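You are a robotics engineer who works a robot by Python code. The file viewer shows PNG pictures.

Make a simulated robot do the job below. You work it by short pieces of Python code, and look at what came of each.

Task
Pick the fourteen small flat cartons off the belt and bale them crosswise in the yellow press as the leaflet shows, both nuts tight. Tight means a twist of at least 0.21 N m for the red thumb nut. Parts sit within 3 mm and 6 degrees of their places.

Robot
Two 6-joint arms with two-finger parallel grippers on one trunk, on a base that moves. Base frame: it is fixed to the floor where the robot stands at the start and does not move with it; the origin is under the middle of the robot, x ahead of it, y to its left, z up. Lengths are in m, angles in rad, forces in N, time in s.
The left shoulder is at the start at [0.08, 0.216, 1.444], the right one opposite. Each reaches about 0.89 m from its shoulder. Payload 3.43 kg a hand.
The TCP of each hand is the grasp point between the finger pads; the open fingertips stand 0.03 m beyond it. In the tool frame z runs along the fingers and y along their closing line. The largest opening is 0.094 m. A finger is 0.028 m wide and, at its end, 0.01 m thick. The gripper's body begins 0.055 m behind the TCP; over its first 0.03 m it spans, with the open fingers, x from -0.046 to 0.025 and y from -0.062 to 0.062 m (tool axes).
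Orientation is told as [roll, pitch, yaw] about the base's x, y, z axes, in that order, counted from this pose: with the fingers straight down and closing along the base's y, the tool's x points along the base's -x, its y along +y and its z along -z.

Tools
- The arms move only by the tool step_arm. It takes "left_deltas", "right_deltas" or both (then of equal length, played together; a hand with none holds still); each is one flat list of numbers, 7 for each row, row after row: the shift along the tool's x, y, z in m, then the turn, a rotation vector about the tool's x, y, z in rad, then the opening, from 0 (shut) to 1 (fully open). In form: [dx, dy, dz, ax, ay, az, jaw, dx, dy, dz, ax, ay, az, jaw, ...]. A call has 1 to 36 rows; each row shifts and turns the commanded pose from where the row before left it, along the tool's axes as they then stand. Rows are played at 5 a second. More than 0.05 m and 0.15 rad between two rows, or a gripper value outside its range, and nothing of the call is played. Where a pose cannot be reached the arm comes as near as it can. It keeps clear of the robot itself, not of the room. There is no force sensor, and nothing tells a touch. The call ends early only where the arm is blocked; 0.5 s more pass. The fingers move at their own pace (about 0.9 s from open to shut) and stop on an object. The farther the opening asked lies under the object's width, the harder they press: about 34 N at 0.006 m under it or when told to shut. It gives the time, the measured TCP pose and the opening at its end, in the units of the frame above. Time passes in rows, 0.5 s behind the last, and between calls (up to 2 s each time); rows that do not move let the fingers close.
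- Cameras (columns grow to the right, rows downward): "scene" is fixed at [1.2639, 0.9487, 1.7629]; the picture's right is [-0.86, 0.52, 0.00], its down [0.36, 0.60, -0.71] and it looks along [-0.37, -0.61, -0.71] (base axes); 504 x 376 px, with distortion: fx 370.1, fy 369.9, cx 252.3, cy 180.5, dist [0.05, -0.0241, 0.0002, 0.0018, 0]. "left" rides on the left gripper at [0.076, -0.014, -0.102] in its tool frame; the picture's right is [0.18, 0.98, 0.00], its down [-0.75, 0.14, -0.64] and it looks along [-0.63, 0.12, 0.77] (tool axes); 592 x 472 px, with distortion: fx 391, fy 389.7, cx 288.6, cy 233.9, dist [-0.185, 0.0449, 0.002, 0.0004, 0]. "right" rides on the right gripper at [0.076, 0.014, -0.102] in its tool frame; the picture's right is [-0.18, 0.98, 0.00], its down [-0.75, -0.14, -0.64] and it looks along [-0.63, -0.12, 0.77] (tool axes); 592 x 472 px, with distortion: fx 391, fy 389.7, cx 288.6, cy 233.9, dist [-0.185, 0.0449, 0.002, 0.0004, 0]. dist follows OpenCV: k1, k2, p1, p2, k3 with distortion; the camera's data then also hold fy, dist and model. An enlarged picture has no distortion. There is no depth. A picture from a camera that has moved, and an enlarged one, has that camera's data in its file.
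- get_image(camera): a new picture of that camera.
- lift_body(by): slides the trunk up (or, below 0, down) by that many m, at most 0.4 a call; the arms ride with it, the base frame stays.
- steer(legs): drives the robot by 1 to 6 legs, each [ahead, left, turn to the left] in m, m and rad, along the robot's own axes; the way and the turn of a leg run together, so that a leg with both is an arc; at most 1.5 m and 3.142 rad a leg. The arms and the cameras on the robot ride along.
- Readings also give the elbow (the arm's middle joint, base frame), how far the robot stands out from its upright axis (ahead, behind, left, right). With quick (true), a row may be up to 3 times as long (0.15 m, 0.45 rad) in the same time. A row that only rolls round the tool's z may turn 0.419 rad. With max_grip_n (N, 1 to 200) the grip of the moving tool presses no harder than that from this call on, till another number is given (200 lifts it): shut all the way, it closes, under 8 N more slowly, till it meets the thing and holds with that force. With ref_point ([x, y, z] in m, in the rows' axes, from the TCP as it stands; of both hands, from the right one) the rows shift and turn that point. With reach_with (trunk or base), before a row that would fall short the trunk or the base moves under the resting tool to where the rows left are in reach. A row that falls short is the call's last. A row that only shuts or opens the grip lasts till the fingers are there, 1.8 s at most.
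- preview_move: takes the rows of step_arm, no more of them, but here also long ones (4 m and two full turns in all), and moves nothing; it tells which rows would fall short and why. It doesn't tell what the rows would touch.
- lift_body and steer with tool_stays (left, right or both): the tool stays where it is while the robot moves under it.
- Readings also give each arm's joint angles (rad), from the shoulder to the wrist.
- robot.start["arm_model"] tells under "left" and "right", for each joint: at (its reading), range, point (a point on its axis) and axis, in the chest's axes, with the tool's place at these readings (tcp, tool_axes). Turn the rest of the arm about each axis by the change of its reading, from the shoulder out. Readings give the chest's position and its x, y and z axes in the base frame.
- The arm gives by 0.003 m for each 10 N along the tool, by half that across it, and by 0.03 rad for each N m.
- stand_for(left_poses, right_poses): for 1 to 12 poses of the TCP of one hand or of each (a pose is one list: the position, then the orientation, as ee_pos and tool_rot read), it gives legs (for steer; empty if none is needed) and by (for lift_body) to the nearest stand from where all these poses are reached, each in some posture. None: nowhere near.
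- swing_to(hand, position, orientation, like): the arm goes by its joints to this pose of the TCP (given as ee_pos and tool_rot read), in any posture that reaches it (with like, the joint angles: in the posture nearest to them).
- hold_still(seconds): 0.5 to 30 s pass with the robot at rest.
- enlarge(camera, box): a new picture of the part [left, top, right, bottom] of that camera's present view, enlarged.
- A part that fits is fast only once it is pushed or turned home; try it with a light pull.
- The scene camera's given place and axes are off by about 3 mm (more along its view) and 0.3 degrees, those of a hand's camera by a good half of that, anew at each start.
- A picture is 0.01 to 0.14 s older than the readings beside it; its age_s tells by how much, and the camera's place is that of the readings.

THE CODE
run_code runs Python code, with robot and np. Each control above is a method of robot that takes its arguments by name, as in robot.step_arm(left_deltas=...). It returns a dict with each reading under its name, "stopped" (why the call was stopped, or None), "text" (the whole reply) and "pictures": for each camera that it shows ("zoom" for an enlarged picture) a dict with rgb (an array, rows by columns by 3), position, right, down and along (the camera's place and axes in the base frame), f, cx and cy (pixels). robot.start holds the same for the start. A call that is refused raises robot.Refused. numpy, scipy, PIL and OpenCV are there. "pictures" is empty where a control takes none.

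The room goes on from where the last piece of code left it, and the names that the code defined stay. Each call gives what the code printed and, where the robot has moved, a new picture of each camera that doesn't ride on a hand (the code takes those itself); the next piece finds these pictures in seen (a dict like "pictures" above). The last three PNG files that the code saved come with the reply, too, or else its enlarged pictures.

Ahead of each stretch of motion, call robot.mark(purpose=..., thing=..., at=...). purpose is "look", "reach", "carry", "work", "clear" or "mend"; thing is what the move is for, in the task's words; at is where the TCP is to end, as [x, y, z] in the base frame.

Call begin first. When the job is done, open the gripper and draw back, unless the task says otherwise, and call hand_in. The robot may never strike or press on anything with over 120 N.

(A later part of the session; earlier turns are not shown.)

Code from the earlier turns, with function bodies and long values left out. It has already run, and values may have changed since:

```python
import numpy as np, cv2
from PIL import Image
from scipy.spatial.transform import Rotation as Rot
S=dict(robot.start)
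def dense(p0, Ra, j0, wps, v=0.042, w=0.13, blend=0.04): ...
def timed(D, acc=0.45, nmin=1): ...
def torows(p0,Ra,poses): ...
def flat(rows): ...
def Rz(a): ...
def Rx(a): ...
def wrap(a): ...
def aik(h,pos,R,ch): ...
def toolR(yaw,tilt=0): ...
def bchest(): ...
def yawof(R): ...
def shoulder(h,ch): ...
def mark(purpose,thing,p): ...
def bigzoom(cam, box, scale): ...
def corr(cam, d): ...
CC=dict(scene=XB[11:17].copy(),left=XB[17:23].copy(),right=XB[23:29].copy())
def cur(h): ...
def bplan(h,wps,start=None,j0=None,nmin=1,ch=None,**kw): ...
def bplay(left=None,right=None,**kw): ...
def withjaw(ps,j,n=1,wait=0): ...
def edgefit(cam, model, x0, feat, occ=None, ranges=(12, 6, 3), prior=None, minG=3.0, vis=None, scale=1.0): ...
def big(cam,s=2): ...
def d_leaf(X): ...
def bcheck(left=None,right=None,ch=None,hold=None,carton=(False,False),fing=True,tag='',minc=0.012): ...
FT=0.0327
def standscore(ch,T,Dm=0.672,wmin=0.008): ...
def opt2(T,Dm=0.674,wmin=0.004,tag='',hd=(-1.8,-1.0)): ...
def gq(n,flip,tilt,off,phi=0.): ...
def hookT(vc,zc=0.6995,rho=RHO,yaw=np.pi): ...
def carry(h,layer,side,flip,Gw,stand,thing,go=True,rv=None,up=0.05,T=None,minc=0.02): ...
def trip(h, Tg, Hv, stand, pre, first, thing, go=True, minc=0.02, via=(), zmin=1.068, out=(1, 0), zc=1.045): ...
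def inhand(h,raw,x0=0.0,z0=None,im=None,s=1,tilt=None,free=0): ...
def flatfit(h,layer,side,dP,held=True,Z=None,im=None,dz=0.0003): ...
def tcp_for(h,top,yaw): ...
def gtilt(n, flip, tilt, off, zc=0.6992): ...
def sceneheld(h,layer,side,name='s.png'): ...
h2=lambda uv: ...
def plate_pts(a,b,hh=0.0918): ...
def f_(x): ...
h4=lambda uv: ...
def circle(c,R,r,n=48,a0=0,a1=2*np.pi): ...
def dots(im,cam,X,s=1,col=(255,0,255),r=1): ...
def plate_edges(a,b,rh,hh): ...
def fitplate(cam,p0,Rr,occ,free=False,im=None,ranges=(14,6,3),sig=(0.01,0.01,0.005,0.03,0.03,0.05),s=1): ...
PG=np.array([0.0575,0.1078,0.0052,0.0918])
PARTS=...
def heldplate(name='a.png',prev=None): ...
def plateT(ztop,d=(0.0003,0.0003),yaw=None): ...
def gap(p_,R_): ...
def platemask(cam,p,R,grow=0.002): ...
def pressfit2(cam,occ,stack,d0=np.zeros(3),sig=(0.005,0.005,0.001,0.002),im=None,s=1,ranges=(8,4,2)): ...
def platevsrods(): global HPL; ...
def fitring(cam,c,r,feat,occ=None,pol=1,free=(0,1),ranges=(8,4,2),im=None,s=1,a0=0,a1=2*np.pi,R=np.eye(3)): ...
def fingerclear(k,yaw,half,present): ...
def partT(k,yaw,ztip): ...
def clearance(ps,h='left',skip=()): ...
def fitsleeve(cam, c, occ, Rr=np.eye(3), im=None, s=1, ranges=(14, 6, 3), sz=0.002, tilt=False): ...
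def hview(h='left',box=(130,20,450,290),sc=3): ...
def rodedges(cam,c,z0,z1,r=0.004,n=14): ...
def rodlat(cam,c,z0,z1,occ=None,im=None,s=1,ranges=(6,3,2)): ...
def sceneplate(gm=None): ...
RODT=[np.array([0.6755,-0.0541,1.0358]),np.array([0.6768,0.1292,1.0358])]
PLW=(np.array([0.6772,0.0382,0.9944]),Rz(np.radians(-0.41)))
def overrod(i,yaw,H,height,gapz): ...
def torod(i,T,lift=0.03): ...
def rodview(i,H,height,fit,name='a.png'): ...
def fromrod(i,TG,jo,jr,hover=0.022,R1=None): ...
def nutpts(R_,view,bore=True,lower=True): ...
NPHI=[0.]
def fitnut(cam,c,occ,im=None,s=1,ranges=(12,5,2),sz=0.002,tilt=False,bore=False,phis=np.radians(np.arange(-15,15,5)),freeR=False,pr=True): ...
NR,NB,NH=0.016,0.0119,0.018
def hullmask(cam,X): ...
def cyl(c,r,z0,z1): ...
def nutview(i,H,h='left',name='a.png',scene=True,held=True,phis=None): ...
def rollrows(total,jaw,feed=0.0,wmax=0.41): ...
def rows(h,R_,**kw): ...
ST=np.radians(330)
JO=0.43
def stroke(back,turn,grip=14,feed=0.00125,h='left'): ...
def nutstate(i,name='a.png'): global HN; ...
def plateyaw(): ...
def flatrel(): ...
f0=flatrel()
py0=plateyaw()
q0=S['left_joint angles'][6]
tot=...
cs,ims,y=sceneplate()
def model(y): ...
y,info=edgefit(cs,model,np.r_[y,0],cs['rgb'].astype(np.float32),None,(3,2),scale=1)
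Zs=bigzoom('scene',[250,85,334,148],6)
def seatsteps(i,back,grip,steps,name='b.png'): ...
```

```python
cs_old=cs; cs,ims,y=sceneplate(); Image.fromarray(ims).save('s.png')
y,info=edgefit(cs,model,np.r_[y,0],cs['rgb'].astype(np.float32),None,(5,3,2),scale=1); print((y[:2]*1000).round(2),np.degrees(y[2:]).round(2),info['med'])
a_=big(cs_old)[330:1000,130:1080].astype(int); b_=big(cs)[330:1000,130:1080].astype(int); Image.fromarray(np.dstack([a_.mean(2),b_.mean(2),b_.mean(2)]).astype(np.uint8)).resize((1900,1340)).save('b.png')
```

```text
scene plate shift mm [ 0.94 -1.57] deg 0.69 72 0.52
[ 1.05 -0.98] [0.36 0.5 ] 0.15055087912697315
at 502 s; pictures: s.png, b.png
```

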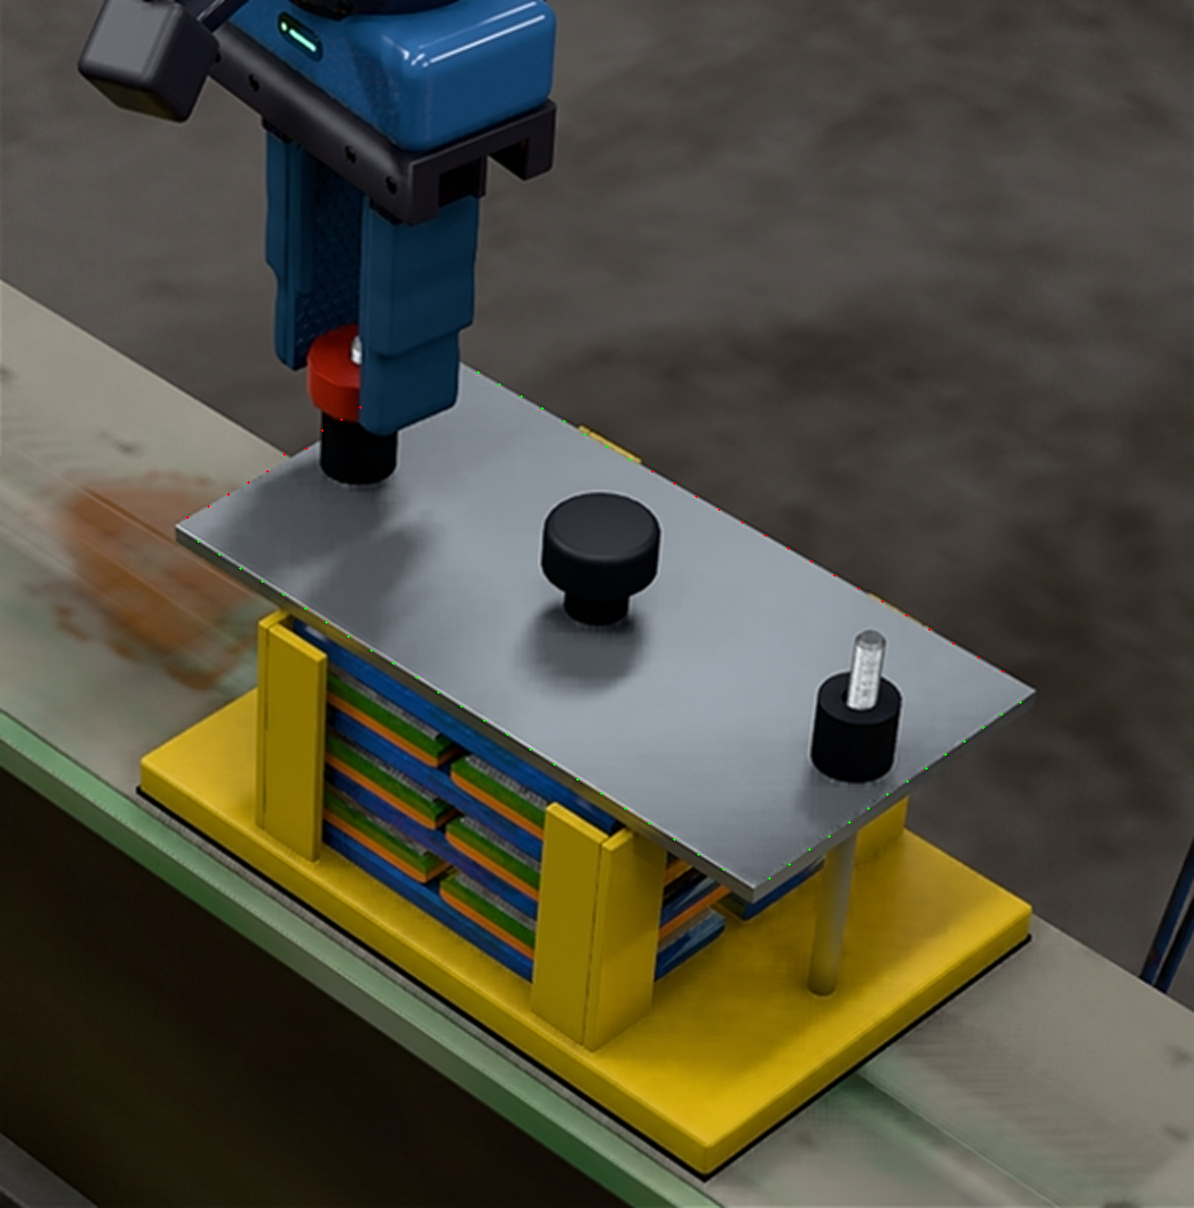

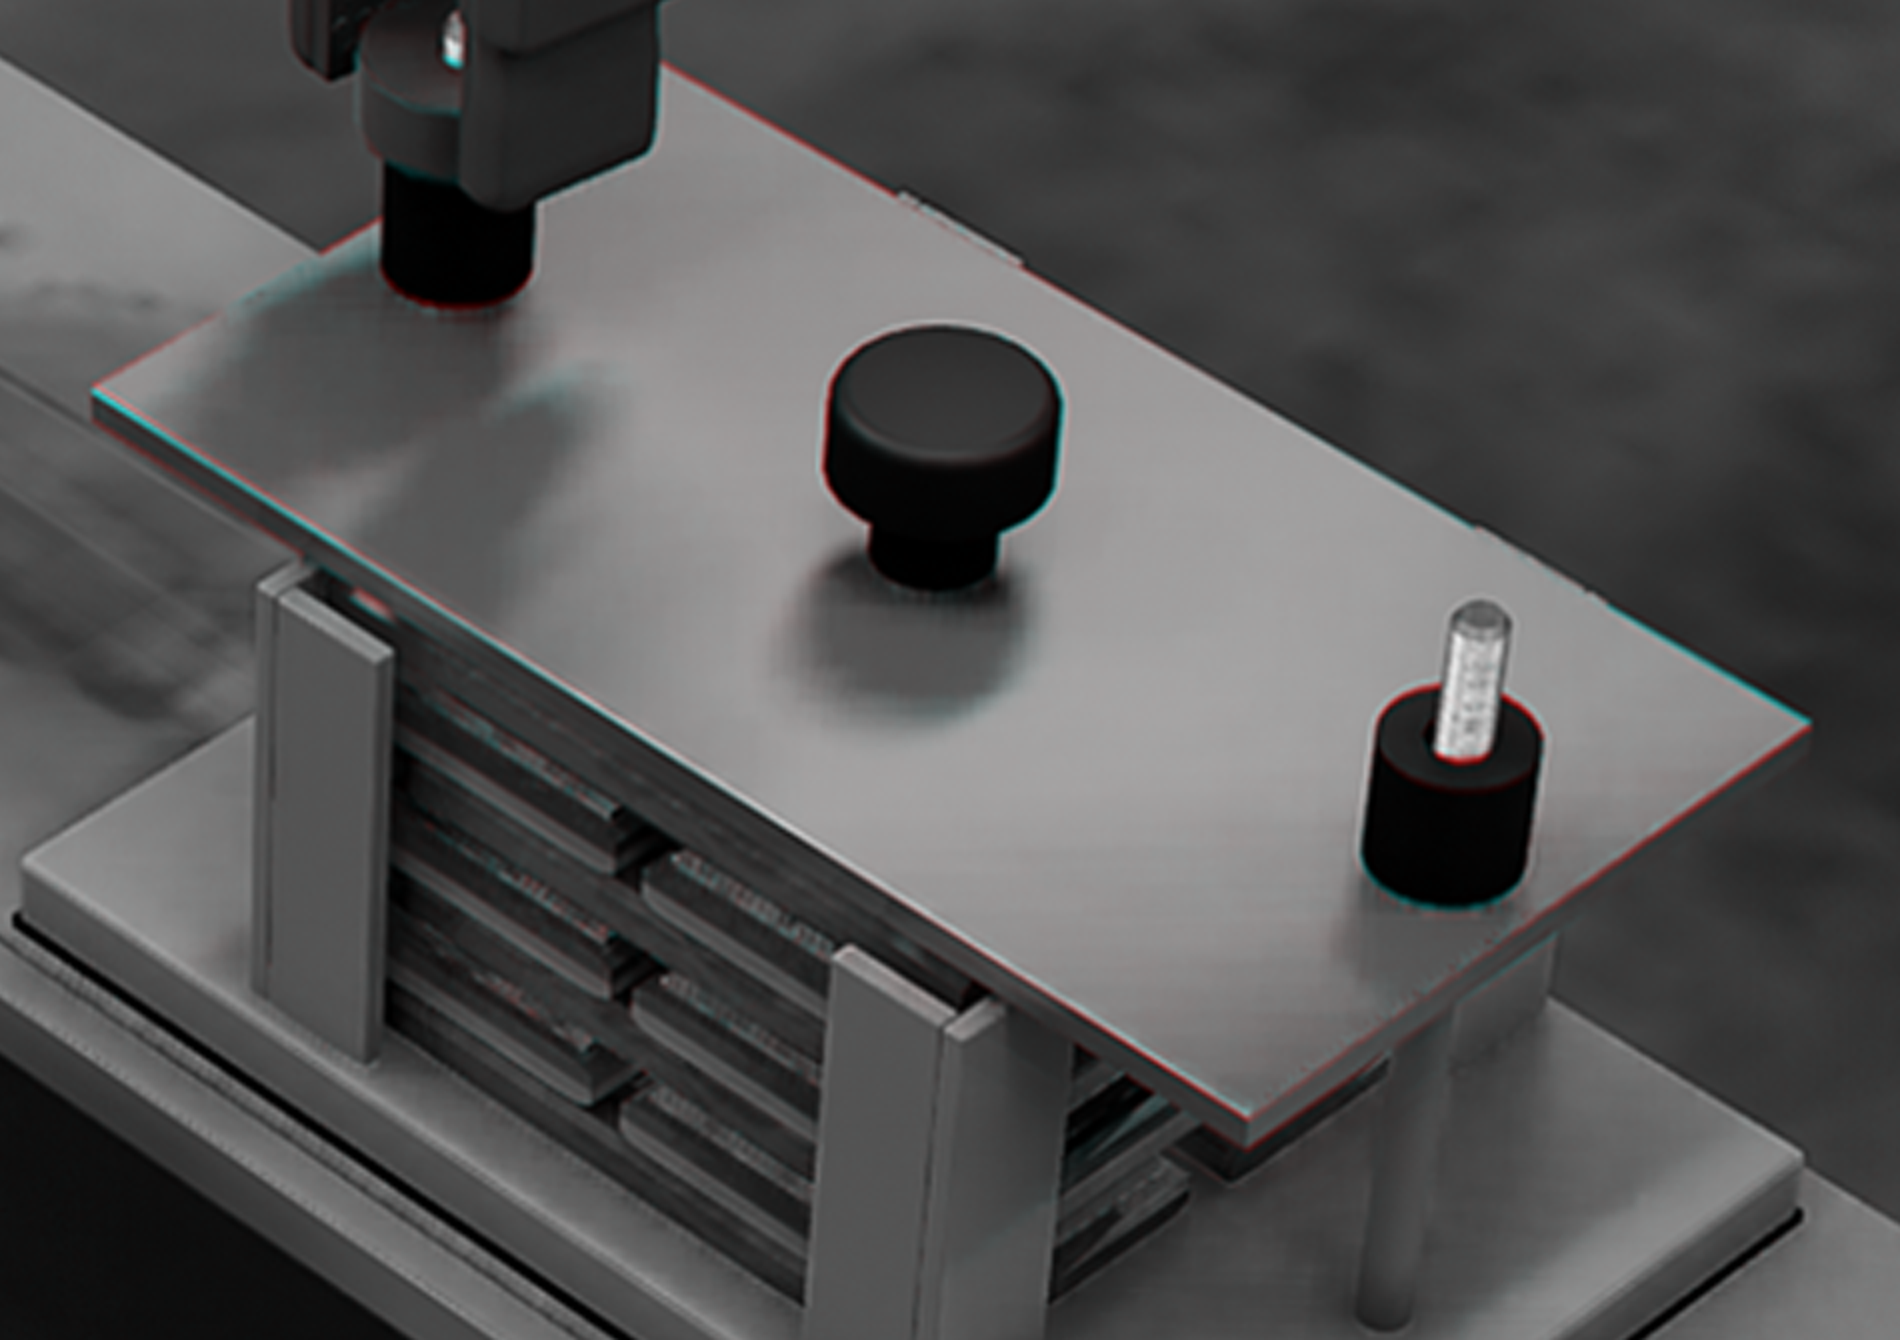

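```python
def fitnut_scene(k):
    Z_=bigzoom('scene',[400,212,462,268],6); c_,_=fitnut(corr(Z_,CC['scene']),PARTS[k],None,sz=1e-5,ranges=(4,2)); return c_
print(fitnut_scene('nb')); PARTS['nb']=np.array([0.7011,0.5813,0.9236]); TG=partT('nb',np.radians(92),0.9165); HG=TG[0]+[0,0,0.021]
p,R=cur('left'); back=np.radians(92+189)
mark('clear','red thumb nut',p+[0,0,0.03])
try: rows('left',[[0,0,0,0,0,0,JO]]+rollrows(-back,JO,-0.031))
except robot.Refused as ex: print('refused',ex)
p,R=cur('left')
if p[2]>1.08:
    b=bplan('left',[dict(p=[0.735,0.08,1.085],b=0.05),dict(p=[0.735,0.26,1.06],b=0.05),dict(p=HG+[0.003,-0.025,0.02],R=TG[1],j=0.45,b=0.02),dict(p=HG,v=0.015)]); print(clearance(b))
    if bcheck(b,fing=False):
        mark('reach','red thumb nut',TG[0]); bplay(b)
        cam,T,occ,im=hview(); c_,_=fitnut(cam,PARTS['nb'],occ,im=im); Image.fromarray(im).save('a.png'); print((T[1].T@(c_-T[0])*1000).round(2))
cs,ims,y=sceneplate(); Image.fromarray(ims).save('s.png')
y,info=edgefit(cs,model,np.r_[y,0],cs['rgb'].astype(np.float32),None,(5,3,2),scale=1); print((y[:2]*1000).round(2),np.degrees(y[2:]).round(2),info['med'])
```

```text
nut [0.7022 0.5815 0.9239] flat at 9.3 deg tilt deg [0. 0.]  n 102 med 0.25 inl 1.00
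[0.7022 0.5815 0.9239]
refused row 4 steps farther than a row can; nothing moved
scene plate shift mm [ 0.94 -1.57] deg 0.69 72 0.53
[ 1.05 -0.99] [0.37 0.49] 0.15065532194897152
at 502 s; pictures: scene, s.png
```

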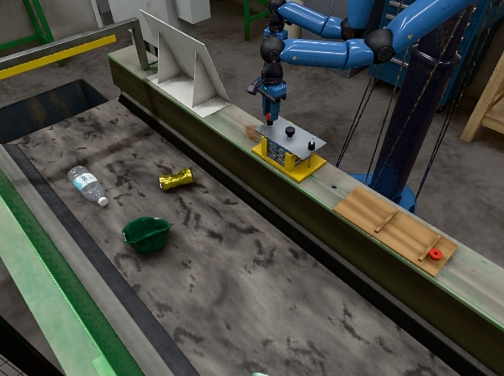

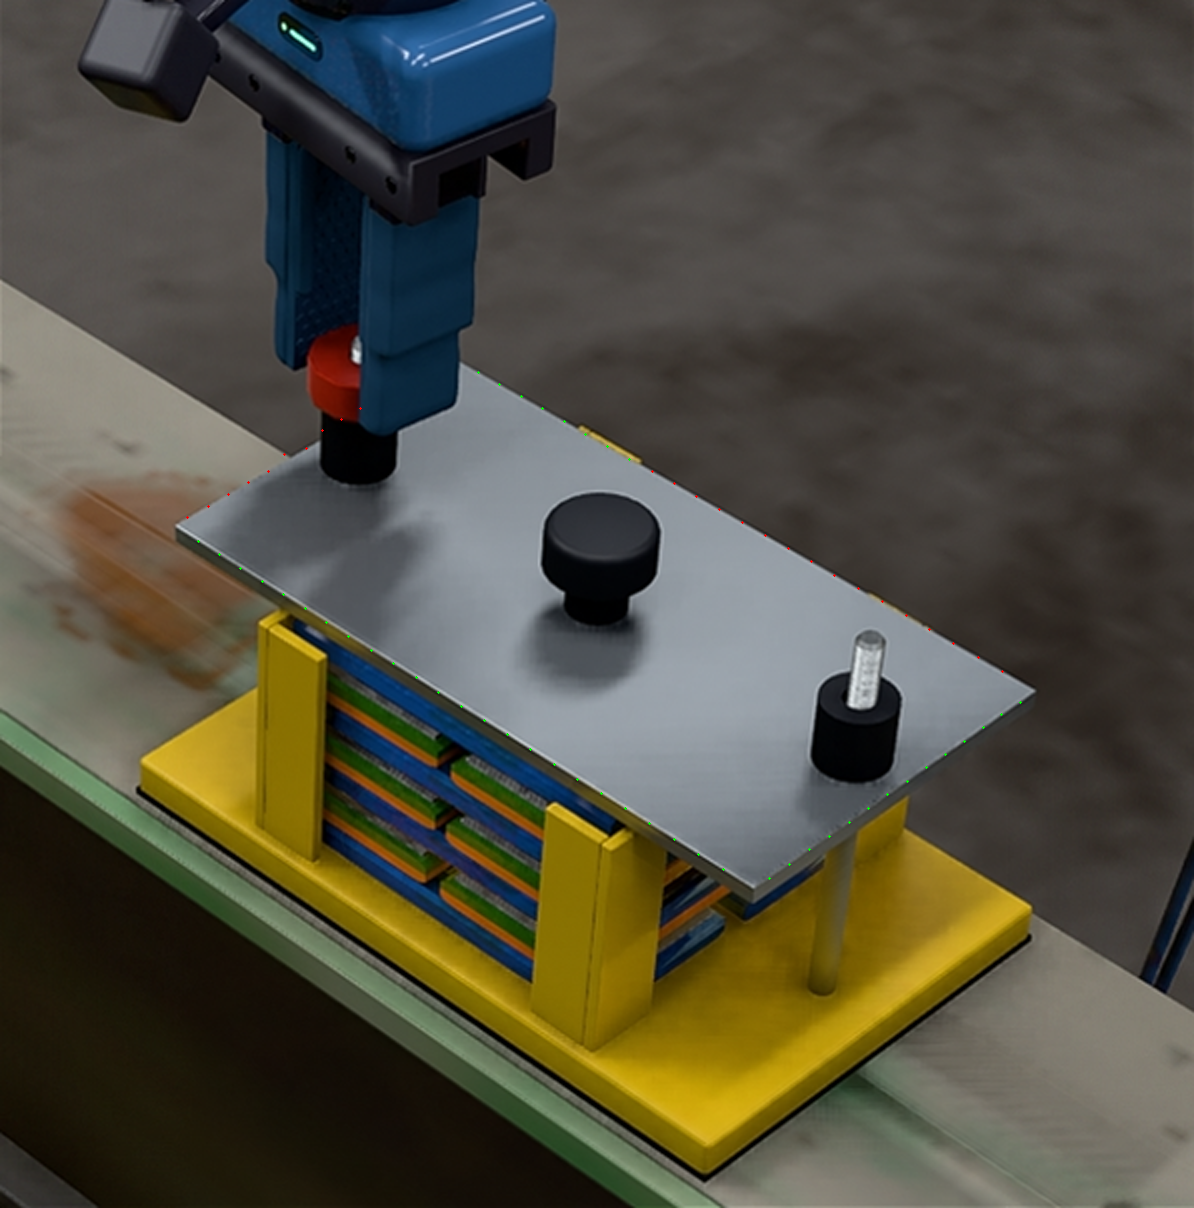

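```python
TG=partT('nb',np.radians(-88),0.9165)
a,b=fromrod(0,TG,0.45,JO,hover=0.021,R1=np.radians(101)); print(clearance(b[3:]))
if bcheck(b,fing=False):
    mark('clear','red thumb nut',a[0][0]+[0,0,0.03]); bplay(a); mark('reach','red thumb nut',TG[0]); bplay(b)
    cam,T,occ,im=hview(); c_,_=fitnut(cam,PARTS['nb'],occ,im=im); Image.fromarray(im).save('a.png'); print((T[1].T@(c_-T[0])*1000).round(2))
def platetilt():
    cs,ims,y=sceneplate(); Image.fromarray(ims).save('s.png')
    def model(y):
        X,Tn,In=plate_edges(*PG); Rr=Rz(y[2])@Rx(y[3])@PLW[1]; k=(X[:,0]>0.05)|(np.abs(X[:,1])>0.1)|((X[:,0]<-0.05)&(X[:,1]>-0.01)); return (PLW[0]+[y[0],y[1],0]+X@Rr.T)[k],(Tn@Rr.T)[k],None
    y,info=edgefit(cs,model,np.r_[y,0],cs['rgb'].astype(np.float32),None,(5,3,2),scale=1); print('plate in scene: shift mm',(y[:2]*1000).round(2),'yaw, tilt deg',np.degrees(y[2:]).round(2),'%.2f'%info['med']); return cs
cs1=platetilt()
```

```text
(np.float64(0.0095), 'tray', 16)
 left rows 20 clear 0.077 rod1/38 D 0.636 q1 -0.48..0.71 q2max 0.74 q6min -1.91 q7 -2.61..-2.00 
 right rows 1 clear 0.318 ledge/27 D 0.470 q1 0.96..0.96 q2max -0.01 q6min -1.84 q7 -1.40..-1.40 
 arm to arm 0.282 OK
left t 503.2 p [ 0.6737 -0.0529  1.0548] yaw 171.1 w 0.04 err mm [0.1 1.1 1.7] rot [ 0.001  0.003 -0.001]
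left t 508.1 p [0.6998 0.5806 0.9679] yaw -87.6 w 0.0431 err mm [-1.3 -0.7 -2.3] rot [-0.005 -0.002  0.004]
nut [0.7004 0.582  0.9234] flat at 8.6 deg tilt deg [-0.  0.]  n 102 med 0.16 inl 0.87
[ 1.59  0.56 44.54]
scene plate shift mm [ 0.84 -1.57] deg 0.66 73 0.52
plate in scene: shift mm [ 0.96 -1.02] yaw, tilt deg [0.3  0.52] 0.15
at 508 s; pictures: scene, a.png, s.png
```

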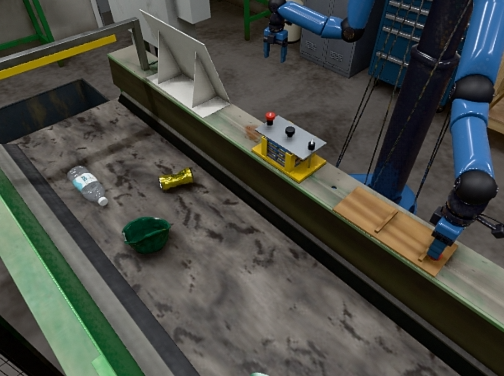

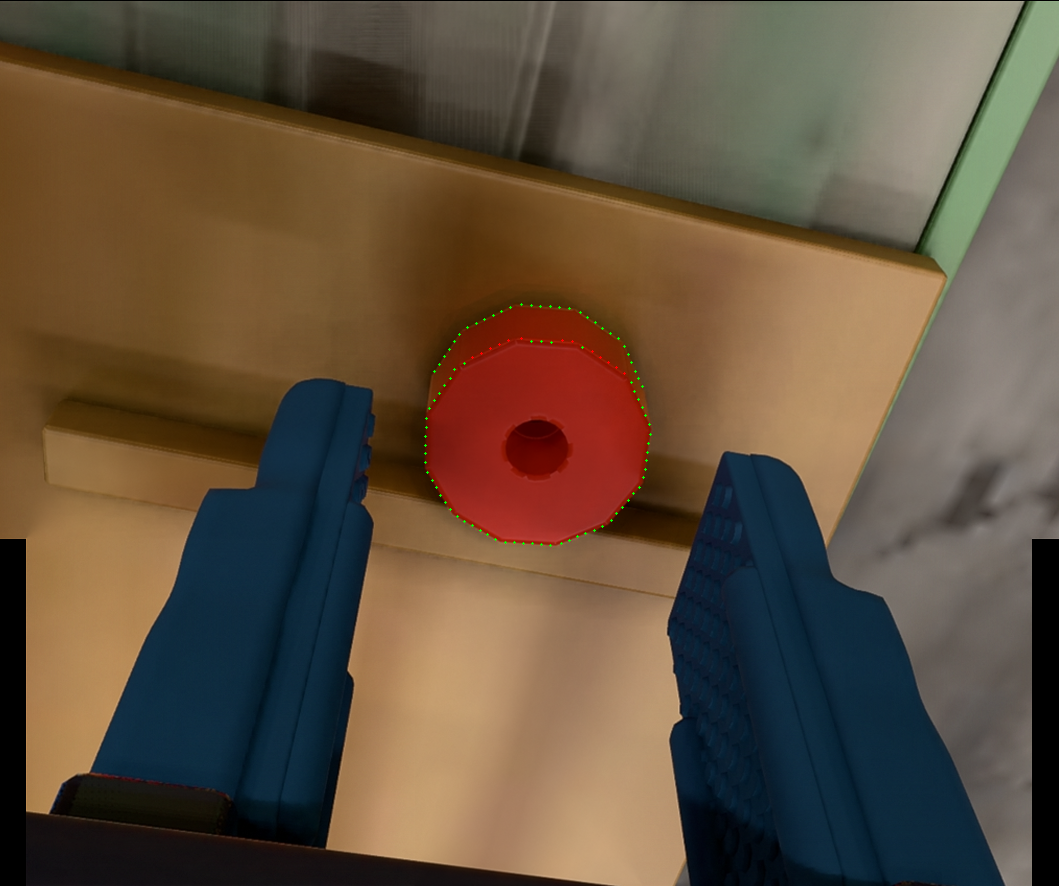

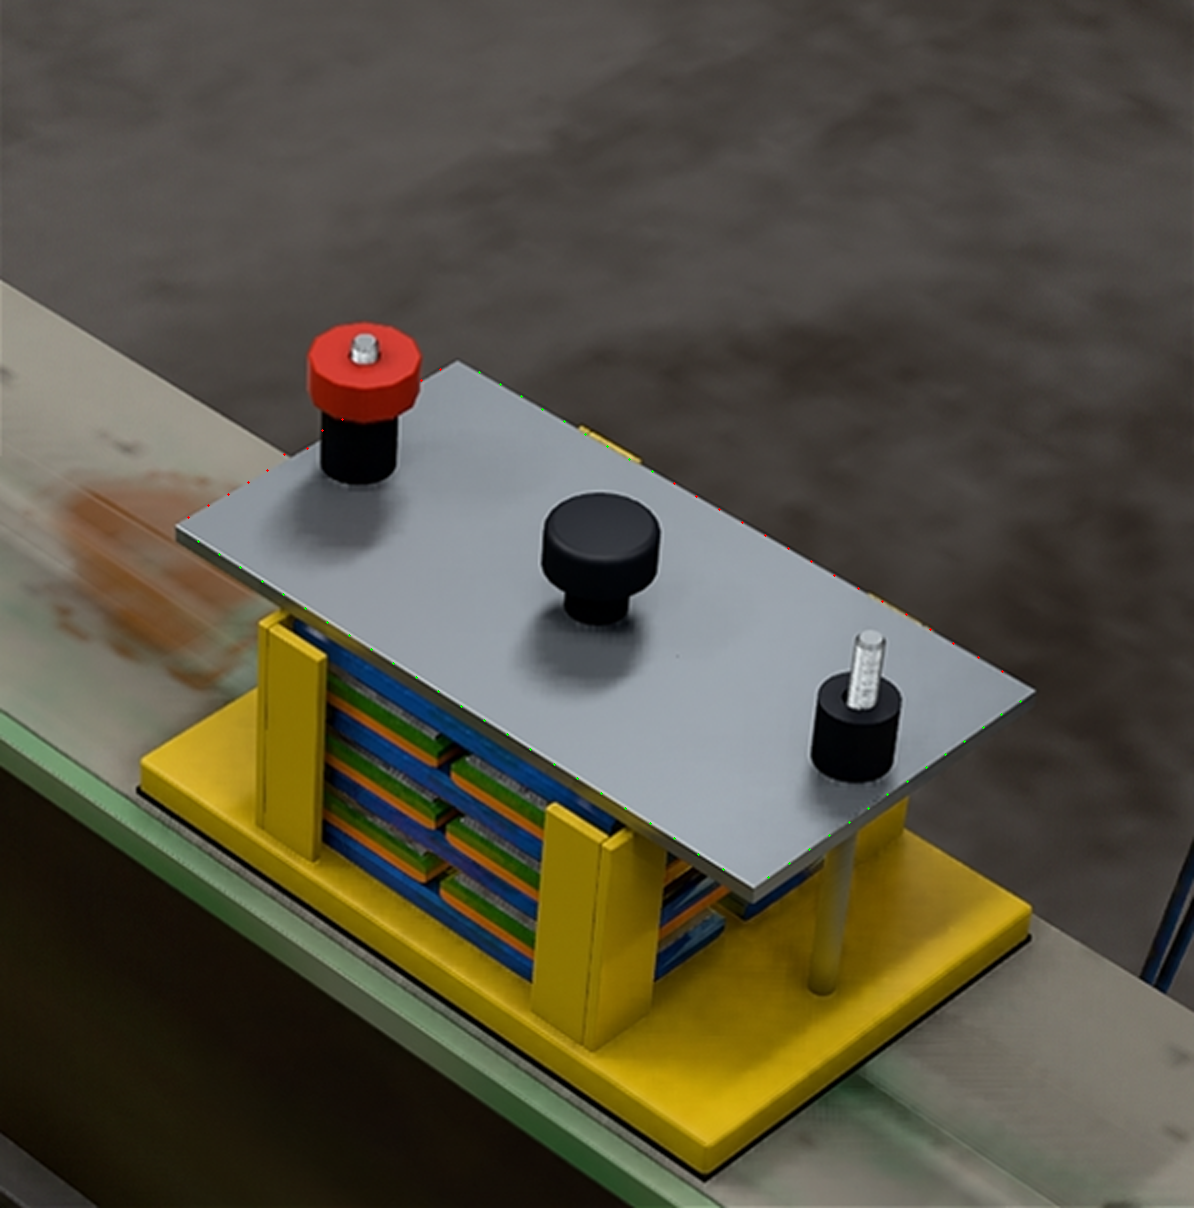

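```python
PLW=(np.array([0.6772,0.0382,0.9944]),Rx(np.radians(0.57))@Rz(np.radians(-0.41)))
R=toolR(np.radians(-88)); tgt=np.r_[(c_-R@np.r_[-0.0011,0.00025,0])[:2],0.9150+FT]; print(tgt)
ps=bplan('left',[dict(p=tgt+[0,0,0.012],R=R,j=0.41,v=0.008,b=0.004),dict(p=tgt,v=0.007)]); bplay(withjaw(ps,0,wait=1),max_grip_n=16)
cam,T,occ,im=hview(); c_,R_=fitnut(cam,c_,occ,im=im,tilt=True); Image.fromarray(im).save('b.png'); HN=T[1].T@(c_-T[0]); print((HN*1000).round(2))
az=np.arctan2(*(RODT[1][:2]-shoulder('left',bchest())[:2])[::-1]); y0=az+2.885; T=overrod(1,y0,HN,NH,0.0035); p,R=cur('left'); z=T[0][2]+0.006; ya=yawof(R); dy=(y0-ya)%(2*np.pi)
ps=bplan('left',[dict(p=p+[0,0,0.025],v=0.016,b=0.012),dict(p=[0.725,0.40,1.02],R=toolR(ya+0.4*dy),w=0.145,b=0.06),dict(p=[0.72,0.22,1.075],R=toolR(ya+0.8*dy),w=0.145,b=0.04),dict(p=[T[0][0]+0.006,T[0][1],z],R=T[1],w=0.145,b=0.006),dict(p=T[0],v=0.005)])
print(T[0]); print(np.array([p_ for p_,R_,j_ in ps])[-12:].round(4).T); bcheck(ps,fing=False)
```

```text
[0.7001 0.583  0.9477]
left t 510.0 p [0.7009 0.5835 0.9489] yaw -88.2 w 0.0289 err mm [0.8 0.4 1.2] rot [ 0.002 -0.007 -0.004]
nut [0.7013 0.5817 0.9246] flat at 9.0 deg tilt deg [0.6 0.2]  n 73 med 0.10 inl 0.97
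[-1.8   0.19 24.29]
[0.6755 0.1292 1.0816]
[[0.7204 0.7184 0.715  0.7101 0.704  0.6992 0.6945 0.69   0.6869 0.6832 0.6792 0.6755]
 [0.2466 0.2307 0.2146 0.1982 0.1818 0.1649 0.1478 0.1339 0.1286 0.1273 0.1278 0.1292]
 [1.0667 1.0709 1.0746 1.0778 1.0802 1.0811 1.0819 1.083  1.0829 1.0811 1.0797 1.0816]]
 left rows 34 clear 0.084 tray/30 D 0.640 q1 -0.19..0.71 q2max 0.58 q6min -2.00 q7 -2.04..2.89 
 right rows 1 clear 0.318 ledge/27 D 0.470 q1 0.97..0.97 q2max -0.01 q6min -1.84 q7 -1.41..-1.41 
 arm to arm 0.291 OK
at 510 s; pictures: scene, b.png
```

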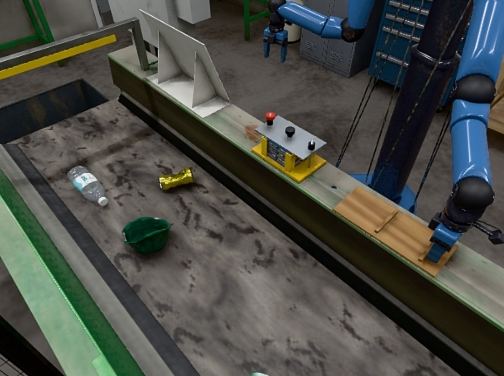

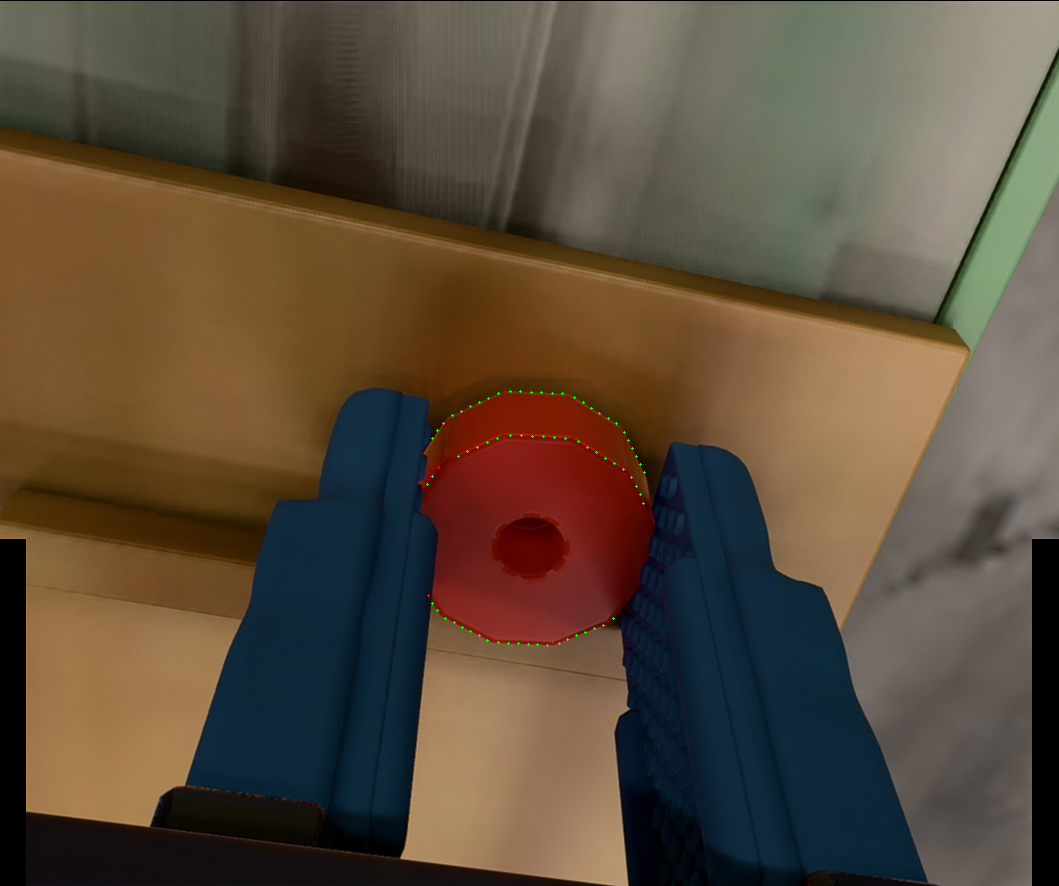

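```python
print(robot.start['arm_model']['left']['range'])
z=T[0][2]+0.007; tl_=Rot.from_rotvec(0.03*np.array([np.sin(az),-np.cos(az),0])).as_matrix()
W_=[dict(p=p+[0,0,0.025],v=0.016,b=0.012),dict(p=[0.725,0.40,1.02],R=toolR(ya+0.4*dy),w=0.145,b=0.06),dict(p=[0.725,0.22,1.08],R=toolR(ya+0.8*dy),w=0.145,b=0.04),dict(p=[T[0][0]+0.003,T[0][1],z],R=tl_@T[1],w=0.145,b=0.004),dict(p=T[0],R=T[1],v=0.005)]
ps=timed(dense(p,R,0.0,W_)); print(np.array([p_ for p_,R_,j_ in ps])[-12:].round(4).T,[round(aik('left',p_,R_,bchest())[0][5],3) for p_,R_,j_ in ps[-12:]])
r=robot.preview_move(left_deltas=flat(torows(p,R,ps))); print(r['text'][:700])
```

```text
[[-1.8675, 1.8675], [-1.15192, 2.16421], [0.0, 0.0], [0.03491, 2.56563], [-2.86234, 2.86234], [-2.00713, 2.00713], [-3.00197, 3.00197]]
[[0.725  0.7249 0.7235 0.7206 0.7156 0.7089 0.7007 0.6926 0.6847 0.6797 0.6773 0.6755]
 [0.2681 0.2522 0.2366 0.2212 0.2048 0.1886 0.1727 0.1567 0.1413 0.1318 0.1293 0.1292]
 [1.064  1.0692 1.0738 1.0776 1.0807 1.0829 1.0845 1.086  1.0874 1.0882 1.0858 1.0816]] [np.float64(-1.927), np.float64(-1.938), np.float64(-1.949), np.float64(-1.959), np.float64(-1.967), np.float64(-1.975), np.float64(-1.981), np.float64(-1.987), np.float64(-1.991), np.float64(-1.992), np.float64(-1.995), np.float64(-1.999)]
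every row is in reach
at 510 s; pictures: scene
```

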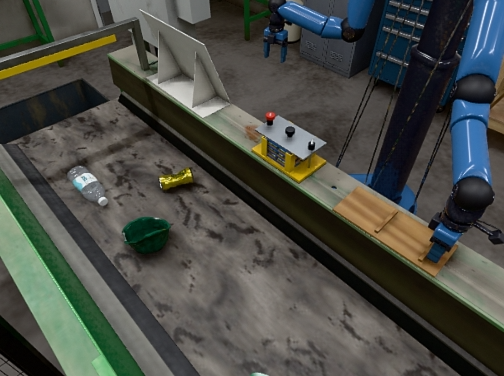

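```python
mark('carry','red thumb nut',T[0]); bplay(ps); e,HN=nutview(1,HN); print(S['left_joint angles'])
```

```text
left t 516.9 p [0.6764 0.1287 1.0806] yaw 142.5 w 0.0289 err mm [ 1.  -0.5 -1. ] rot [0.002 0.002 0.001]
nut [0.6747 0.1299 1.0559] flat at -0.3 deg tilt deg [ 0.5 -0.6]  n 75 med 0.18 inl 0.95
plate [0.6747 0.0395 0.9942] deg [ 0.57  0.   -0.38]  n 26 med 0.08 inl 1.00
rod tip [0.6742 0.1305 1.0356] | nut in hand mm [-2.03  0.22 24.68] | nut bottom - tip mm [ 0.6  -0.46  2.33] | top above plate mm 61.73
[-0.187, 0.449, 0.0, 1.543, -0.002, -1.995, 2.885]
at 517 s; pictures: scene, a.png, s.png
```

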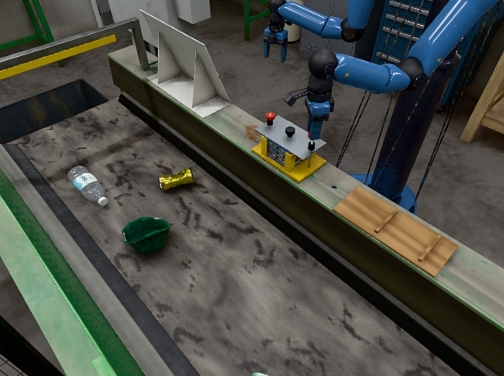

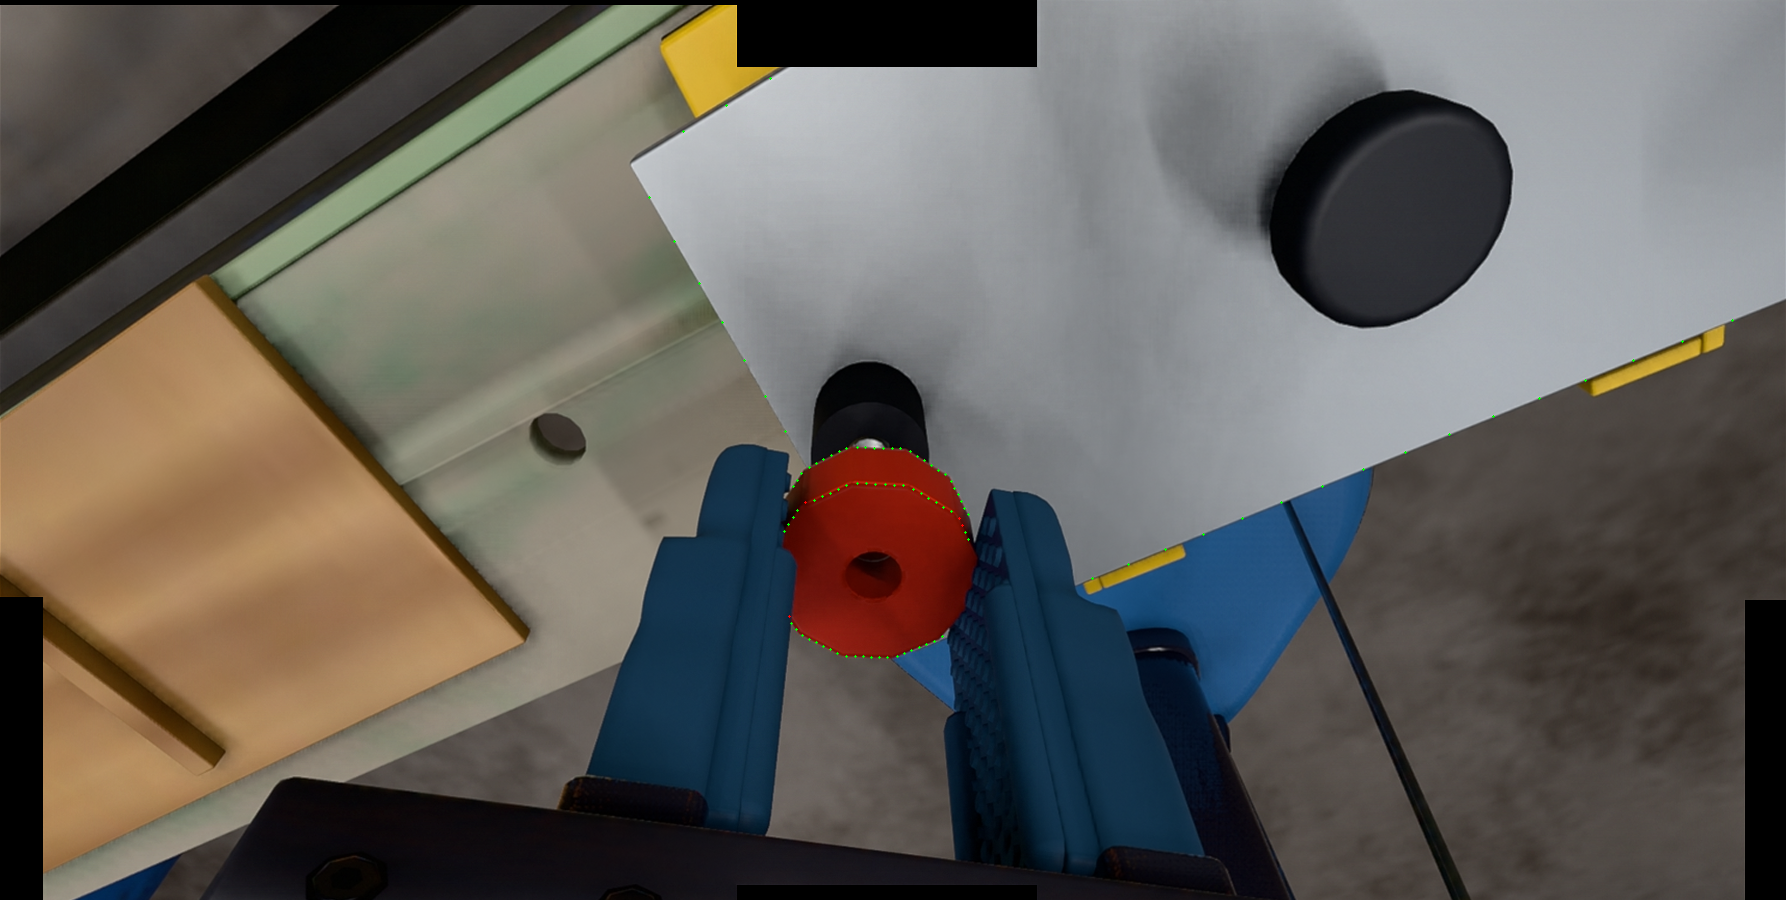

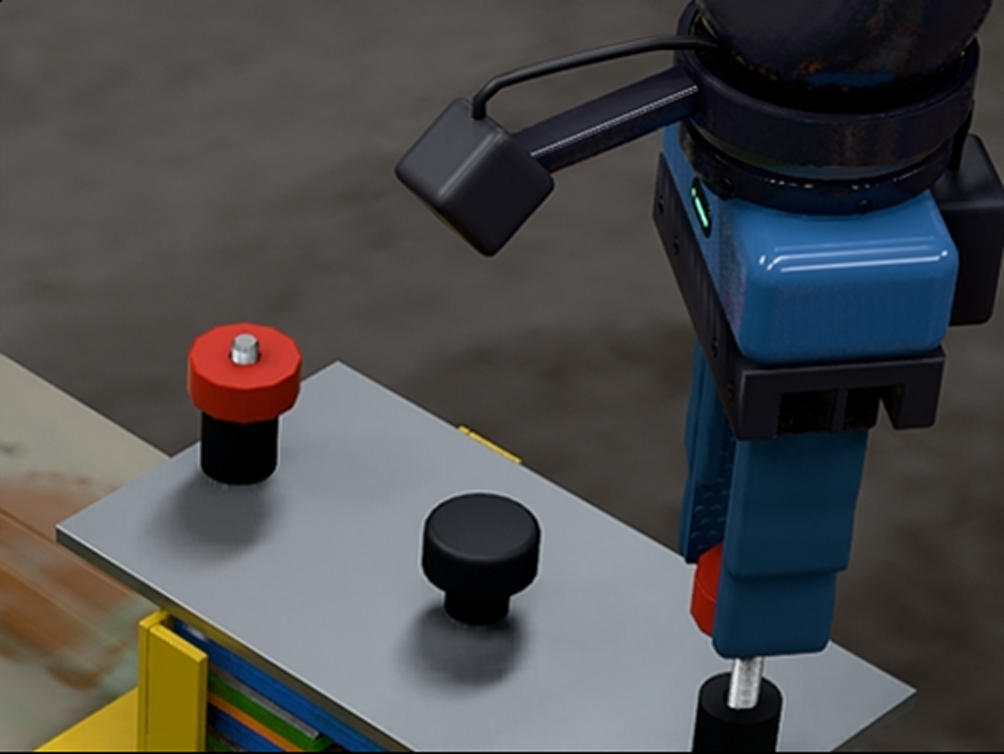

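```python
p,R=cur('left'); d=np.r_[-0.3*e[:2],0]; H0=HN.copy()
bplay([(p+d+[0,0,-z],R,0.0) for z in(0.001,0.0025,0.004,0.0055,0.007)]); e,HN=nutview(1,HN,phis=[NPHI[0]])
if np.linalg.norm(HN-H0)<0.0009 and e[2]<-0.0035:
    p,R=cur('left'); dz=0.0172+e[2]
    bplay([(p+[0,0,-z],R,0.0) for z in np.r_[np.linspace(0.002,dz-0.003,4),dz-0.0015,dz]]); e,HN=nutview(1,HN); nutstate(1,'b.png')
```

```text
left t 518.1 p [0.6763 0.1292 1.0743] yaw 142.5 w 0.0289 err mm [0.  0.3 0.7] rot [ 0.     0.    -0.001]
nut [0.6746 0.1303 1.0499] flat at -0.5 deg tilt deg [ 0.5 -0.8]  n 75 med 0.21 inl 0.96
plate [0.6745 0.0397 0.9938] deg [ 0.57  0.   -0.35]  n 25 med 0.12 inl 1.00
rod tip [0.674  0.1307 1.0352] | nut in hand mm [-1.89  0.19 24.43] | nut bottom - tip mm [ 0.84 -0.29 -3.32] | top above plate mm 56.08
at 518 s; pictures: scene, a.png, s.png
```

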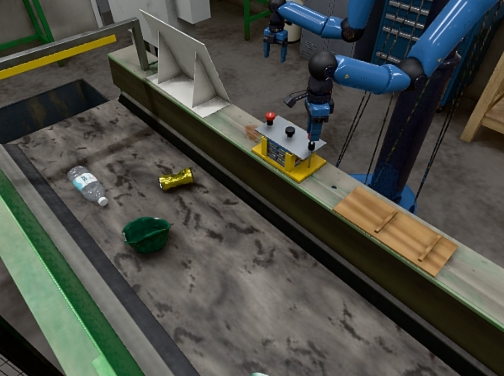

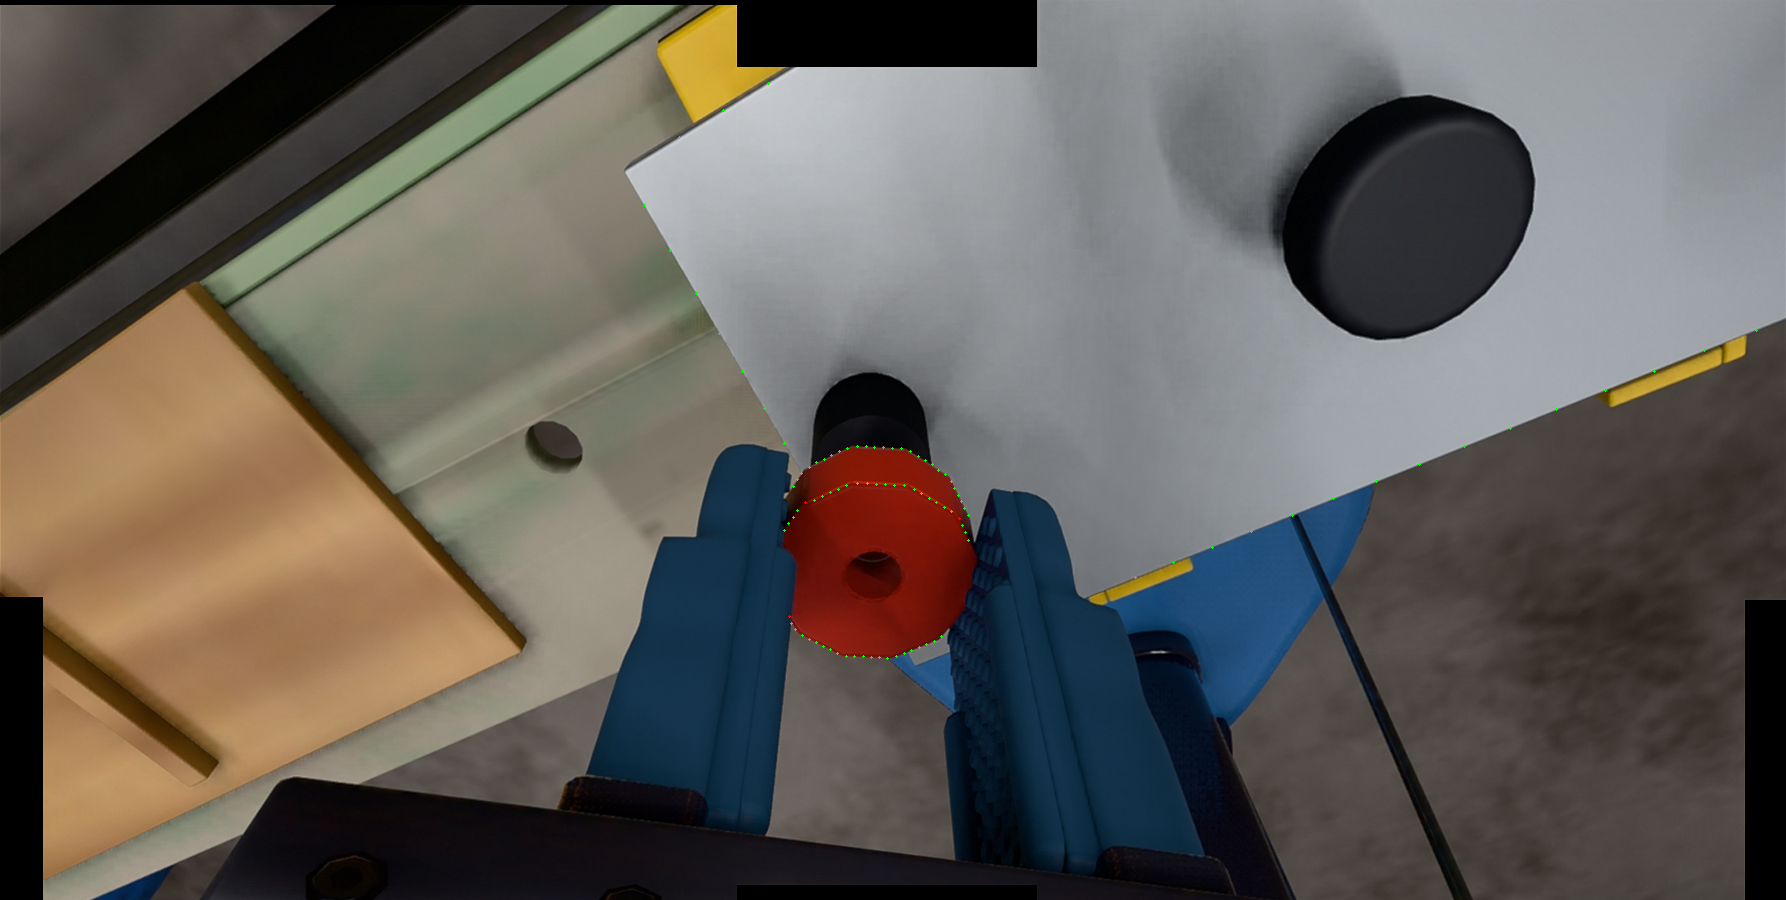

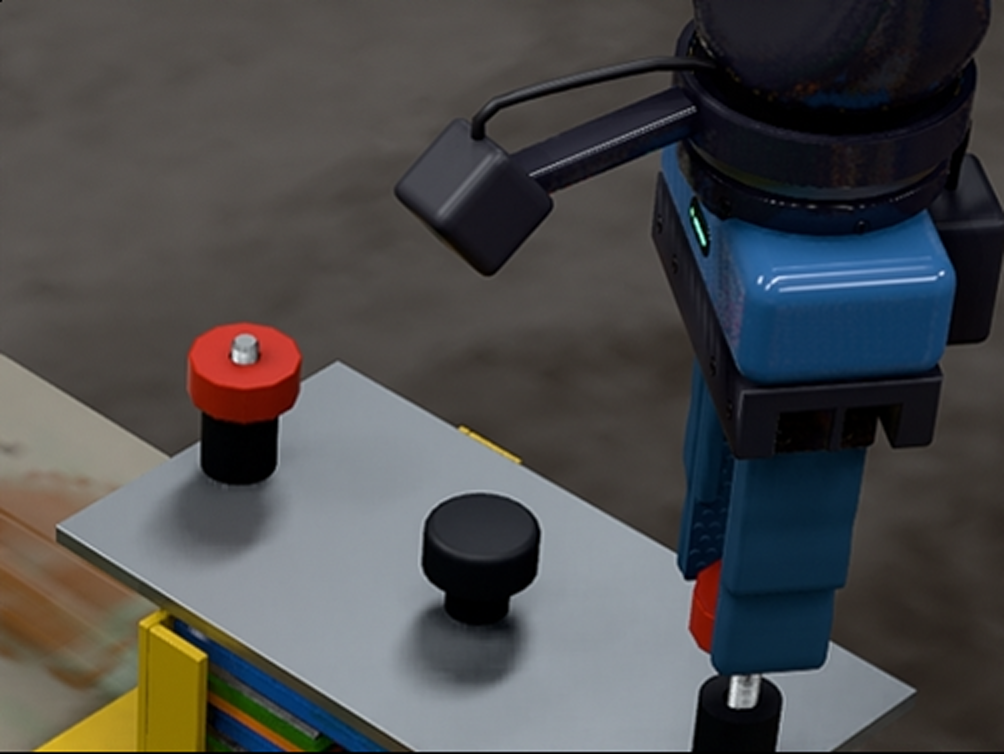

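```python
p,R=cur('left'); dz=0.0167+e[2]; d=np.array([-0.0002,0,0])
bplay([(p+d+[0,0,-z],R,0.0) for z in np.r_[np.linspace(0.002,dz-0.003,4),dz-0.0015,dz]]); e,HN=nutview(1,HN); nutstate(1,'b.png')
```

```text
left t 519.5 p [0.6754 0.1299 1.0618] yaw 142.5 w 0.0289 err mm [-0.6  0.7  0.8] rot [ 0.    -0.     0.001]
nut [0.6738 0.1309 1.0368] flat at -0.5 deg tilt deg [0.8 0.7]  n 76 med 0.13 inl 0.96
plate [0.6738 0.0397 0.9939] deg [ 0.57  0.   -0.36]  n 24 med 0.13 inl 1.00
rod tip [0.6733 0.1307 1.0353] | nut in hand mm [-1.91  0.2  24.96] | nut bottom - tip mm [  0.23   0.47 -16.51] | top above plate mm 42.90
>> nut top z 1.0370  tip out -1.2 mm (92)  in hand [-2.03  0.22 24.77] flat vs hand 7.1 deg, in room -0.4
at 520 s; pictures: scene, a.png, s.png, b.png
```

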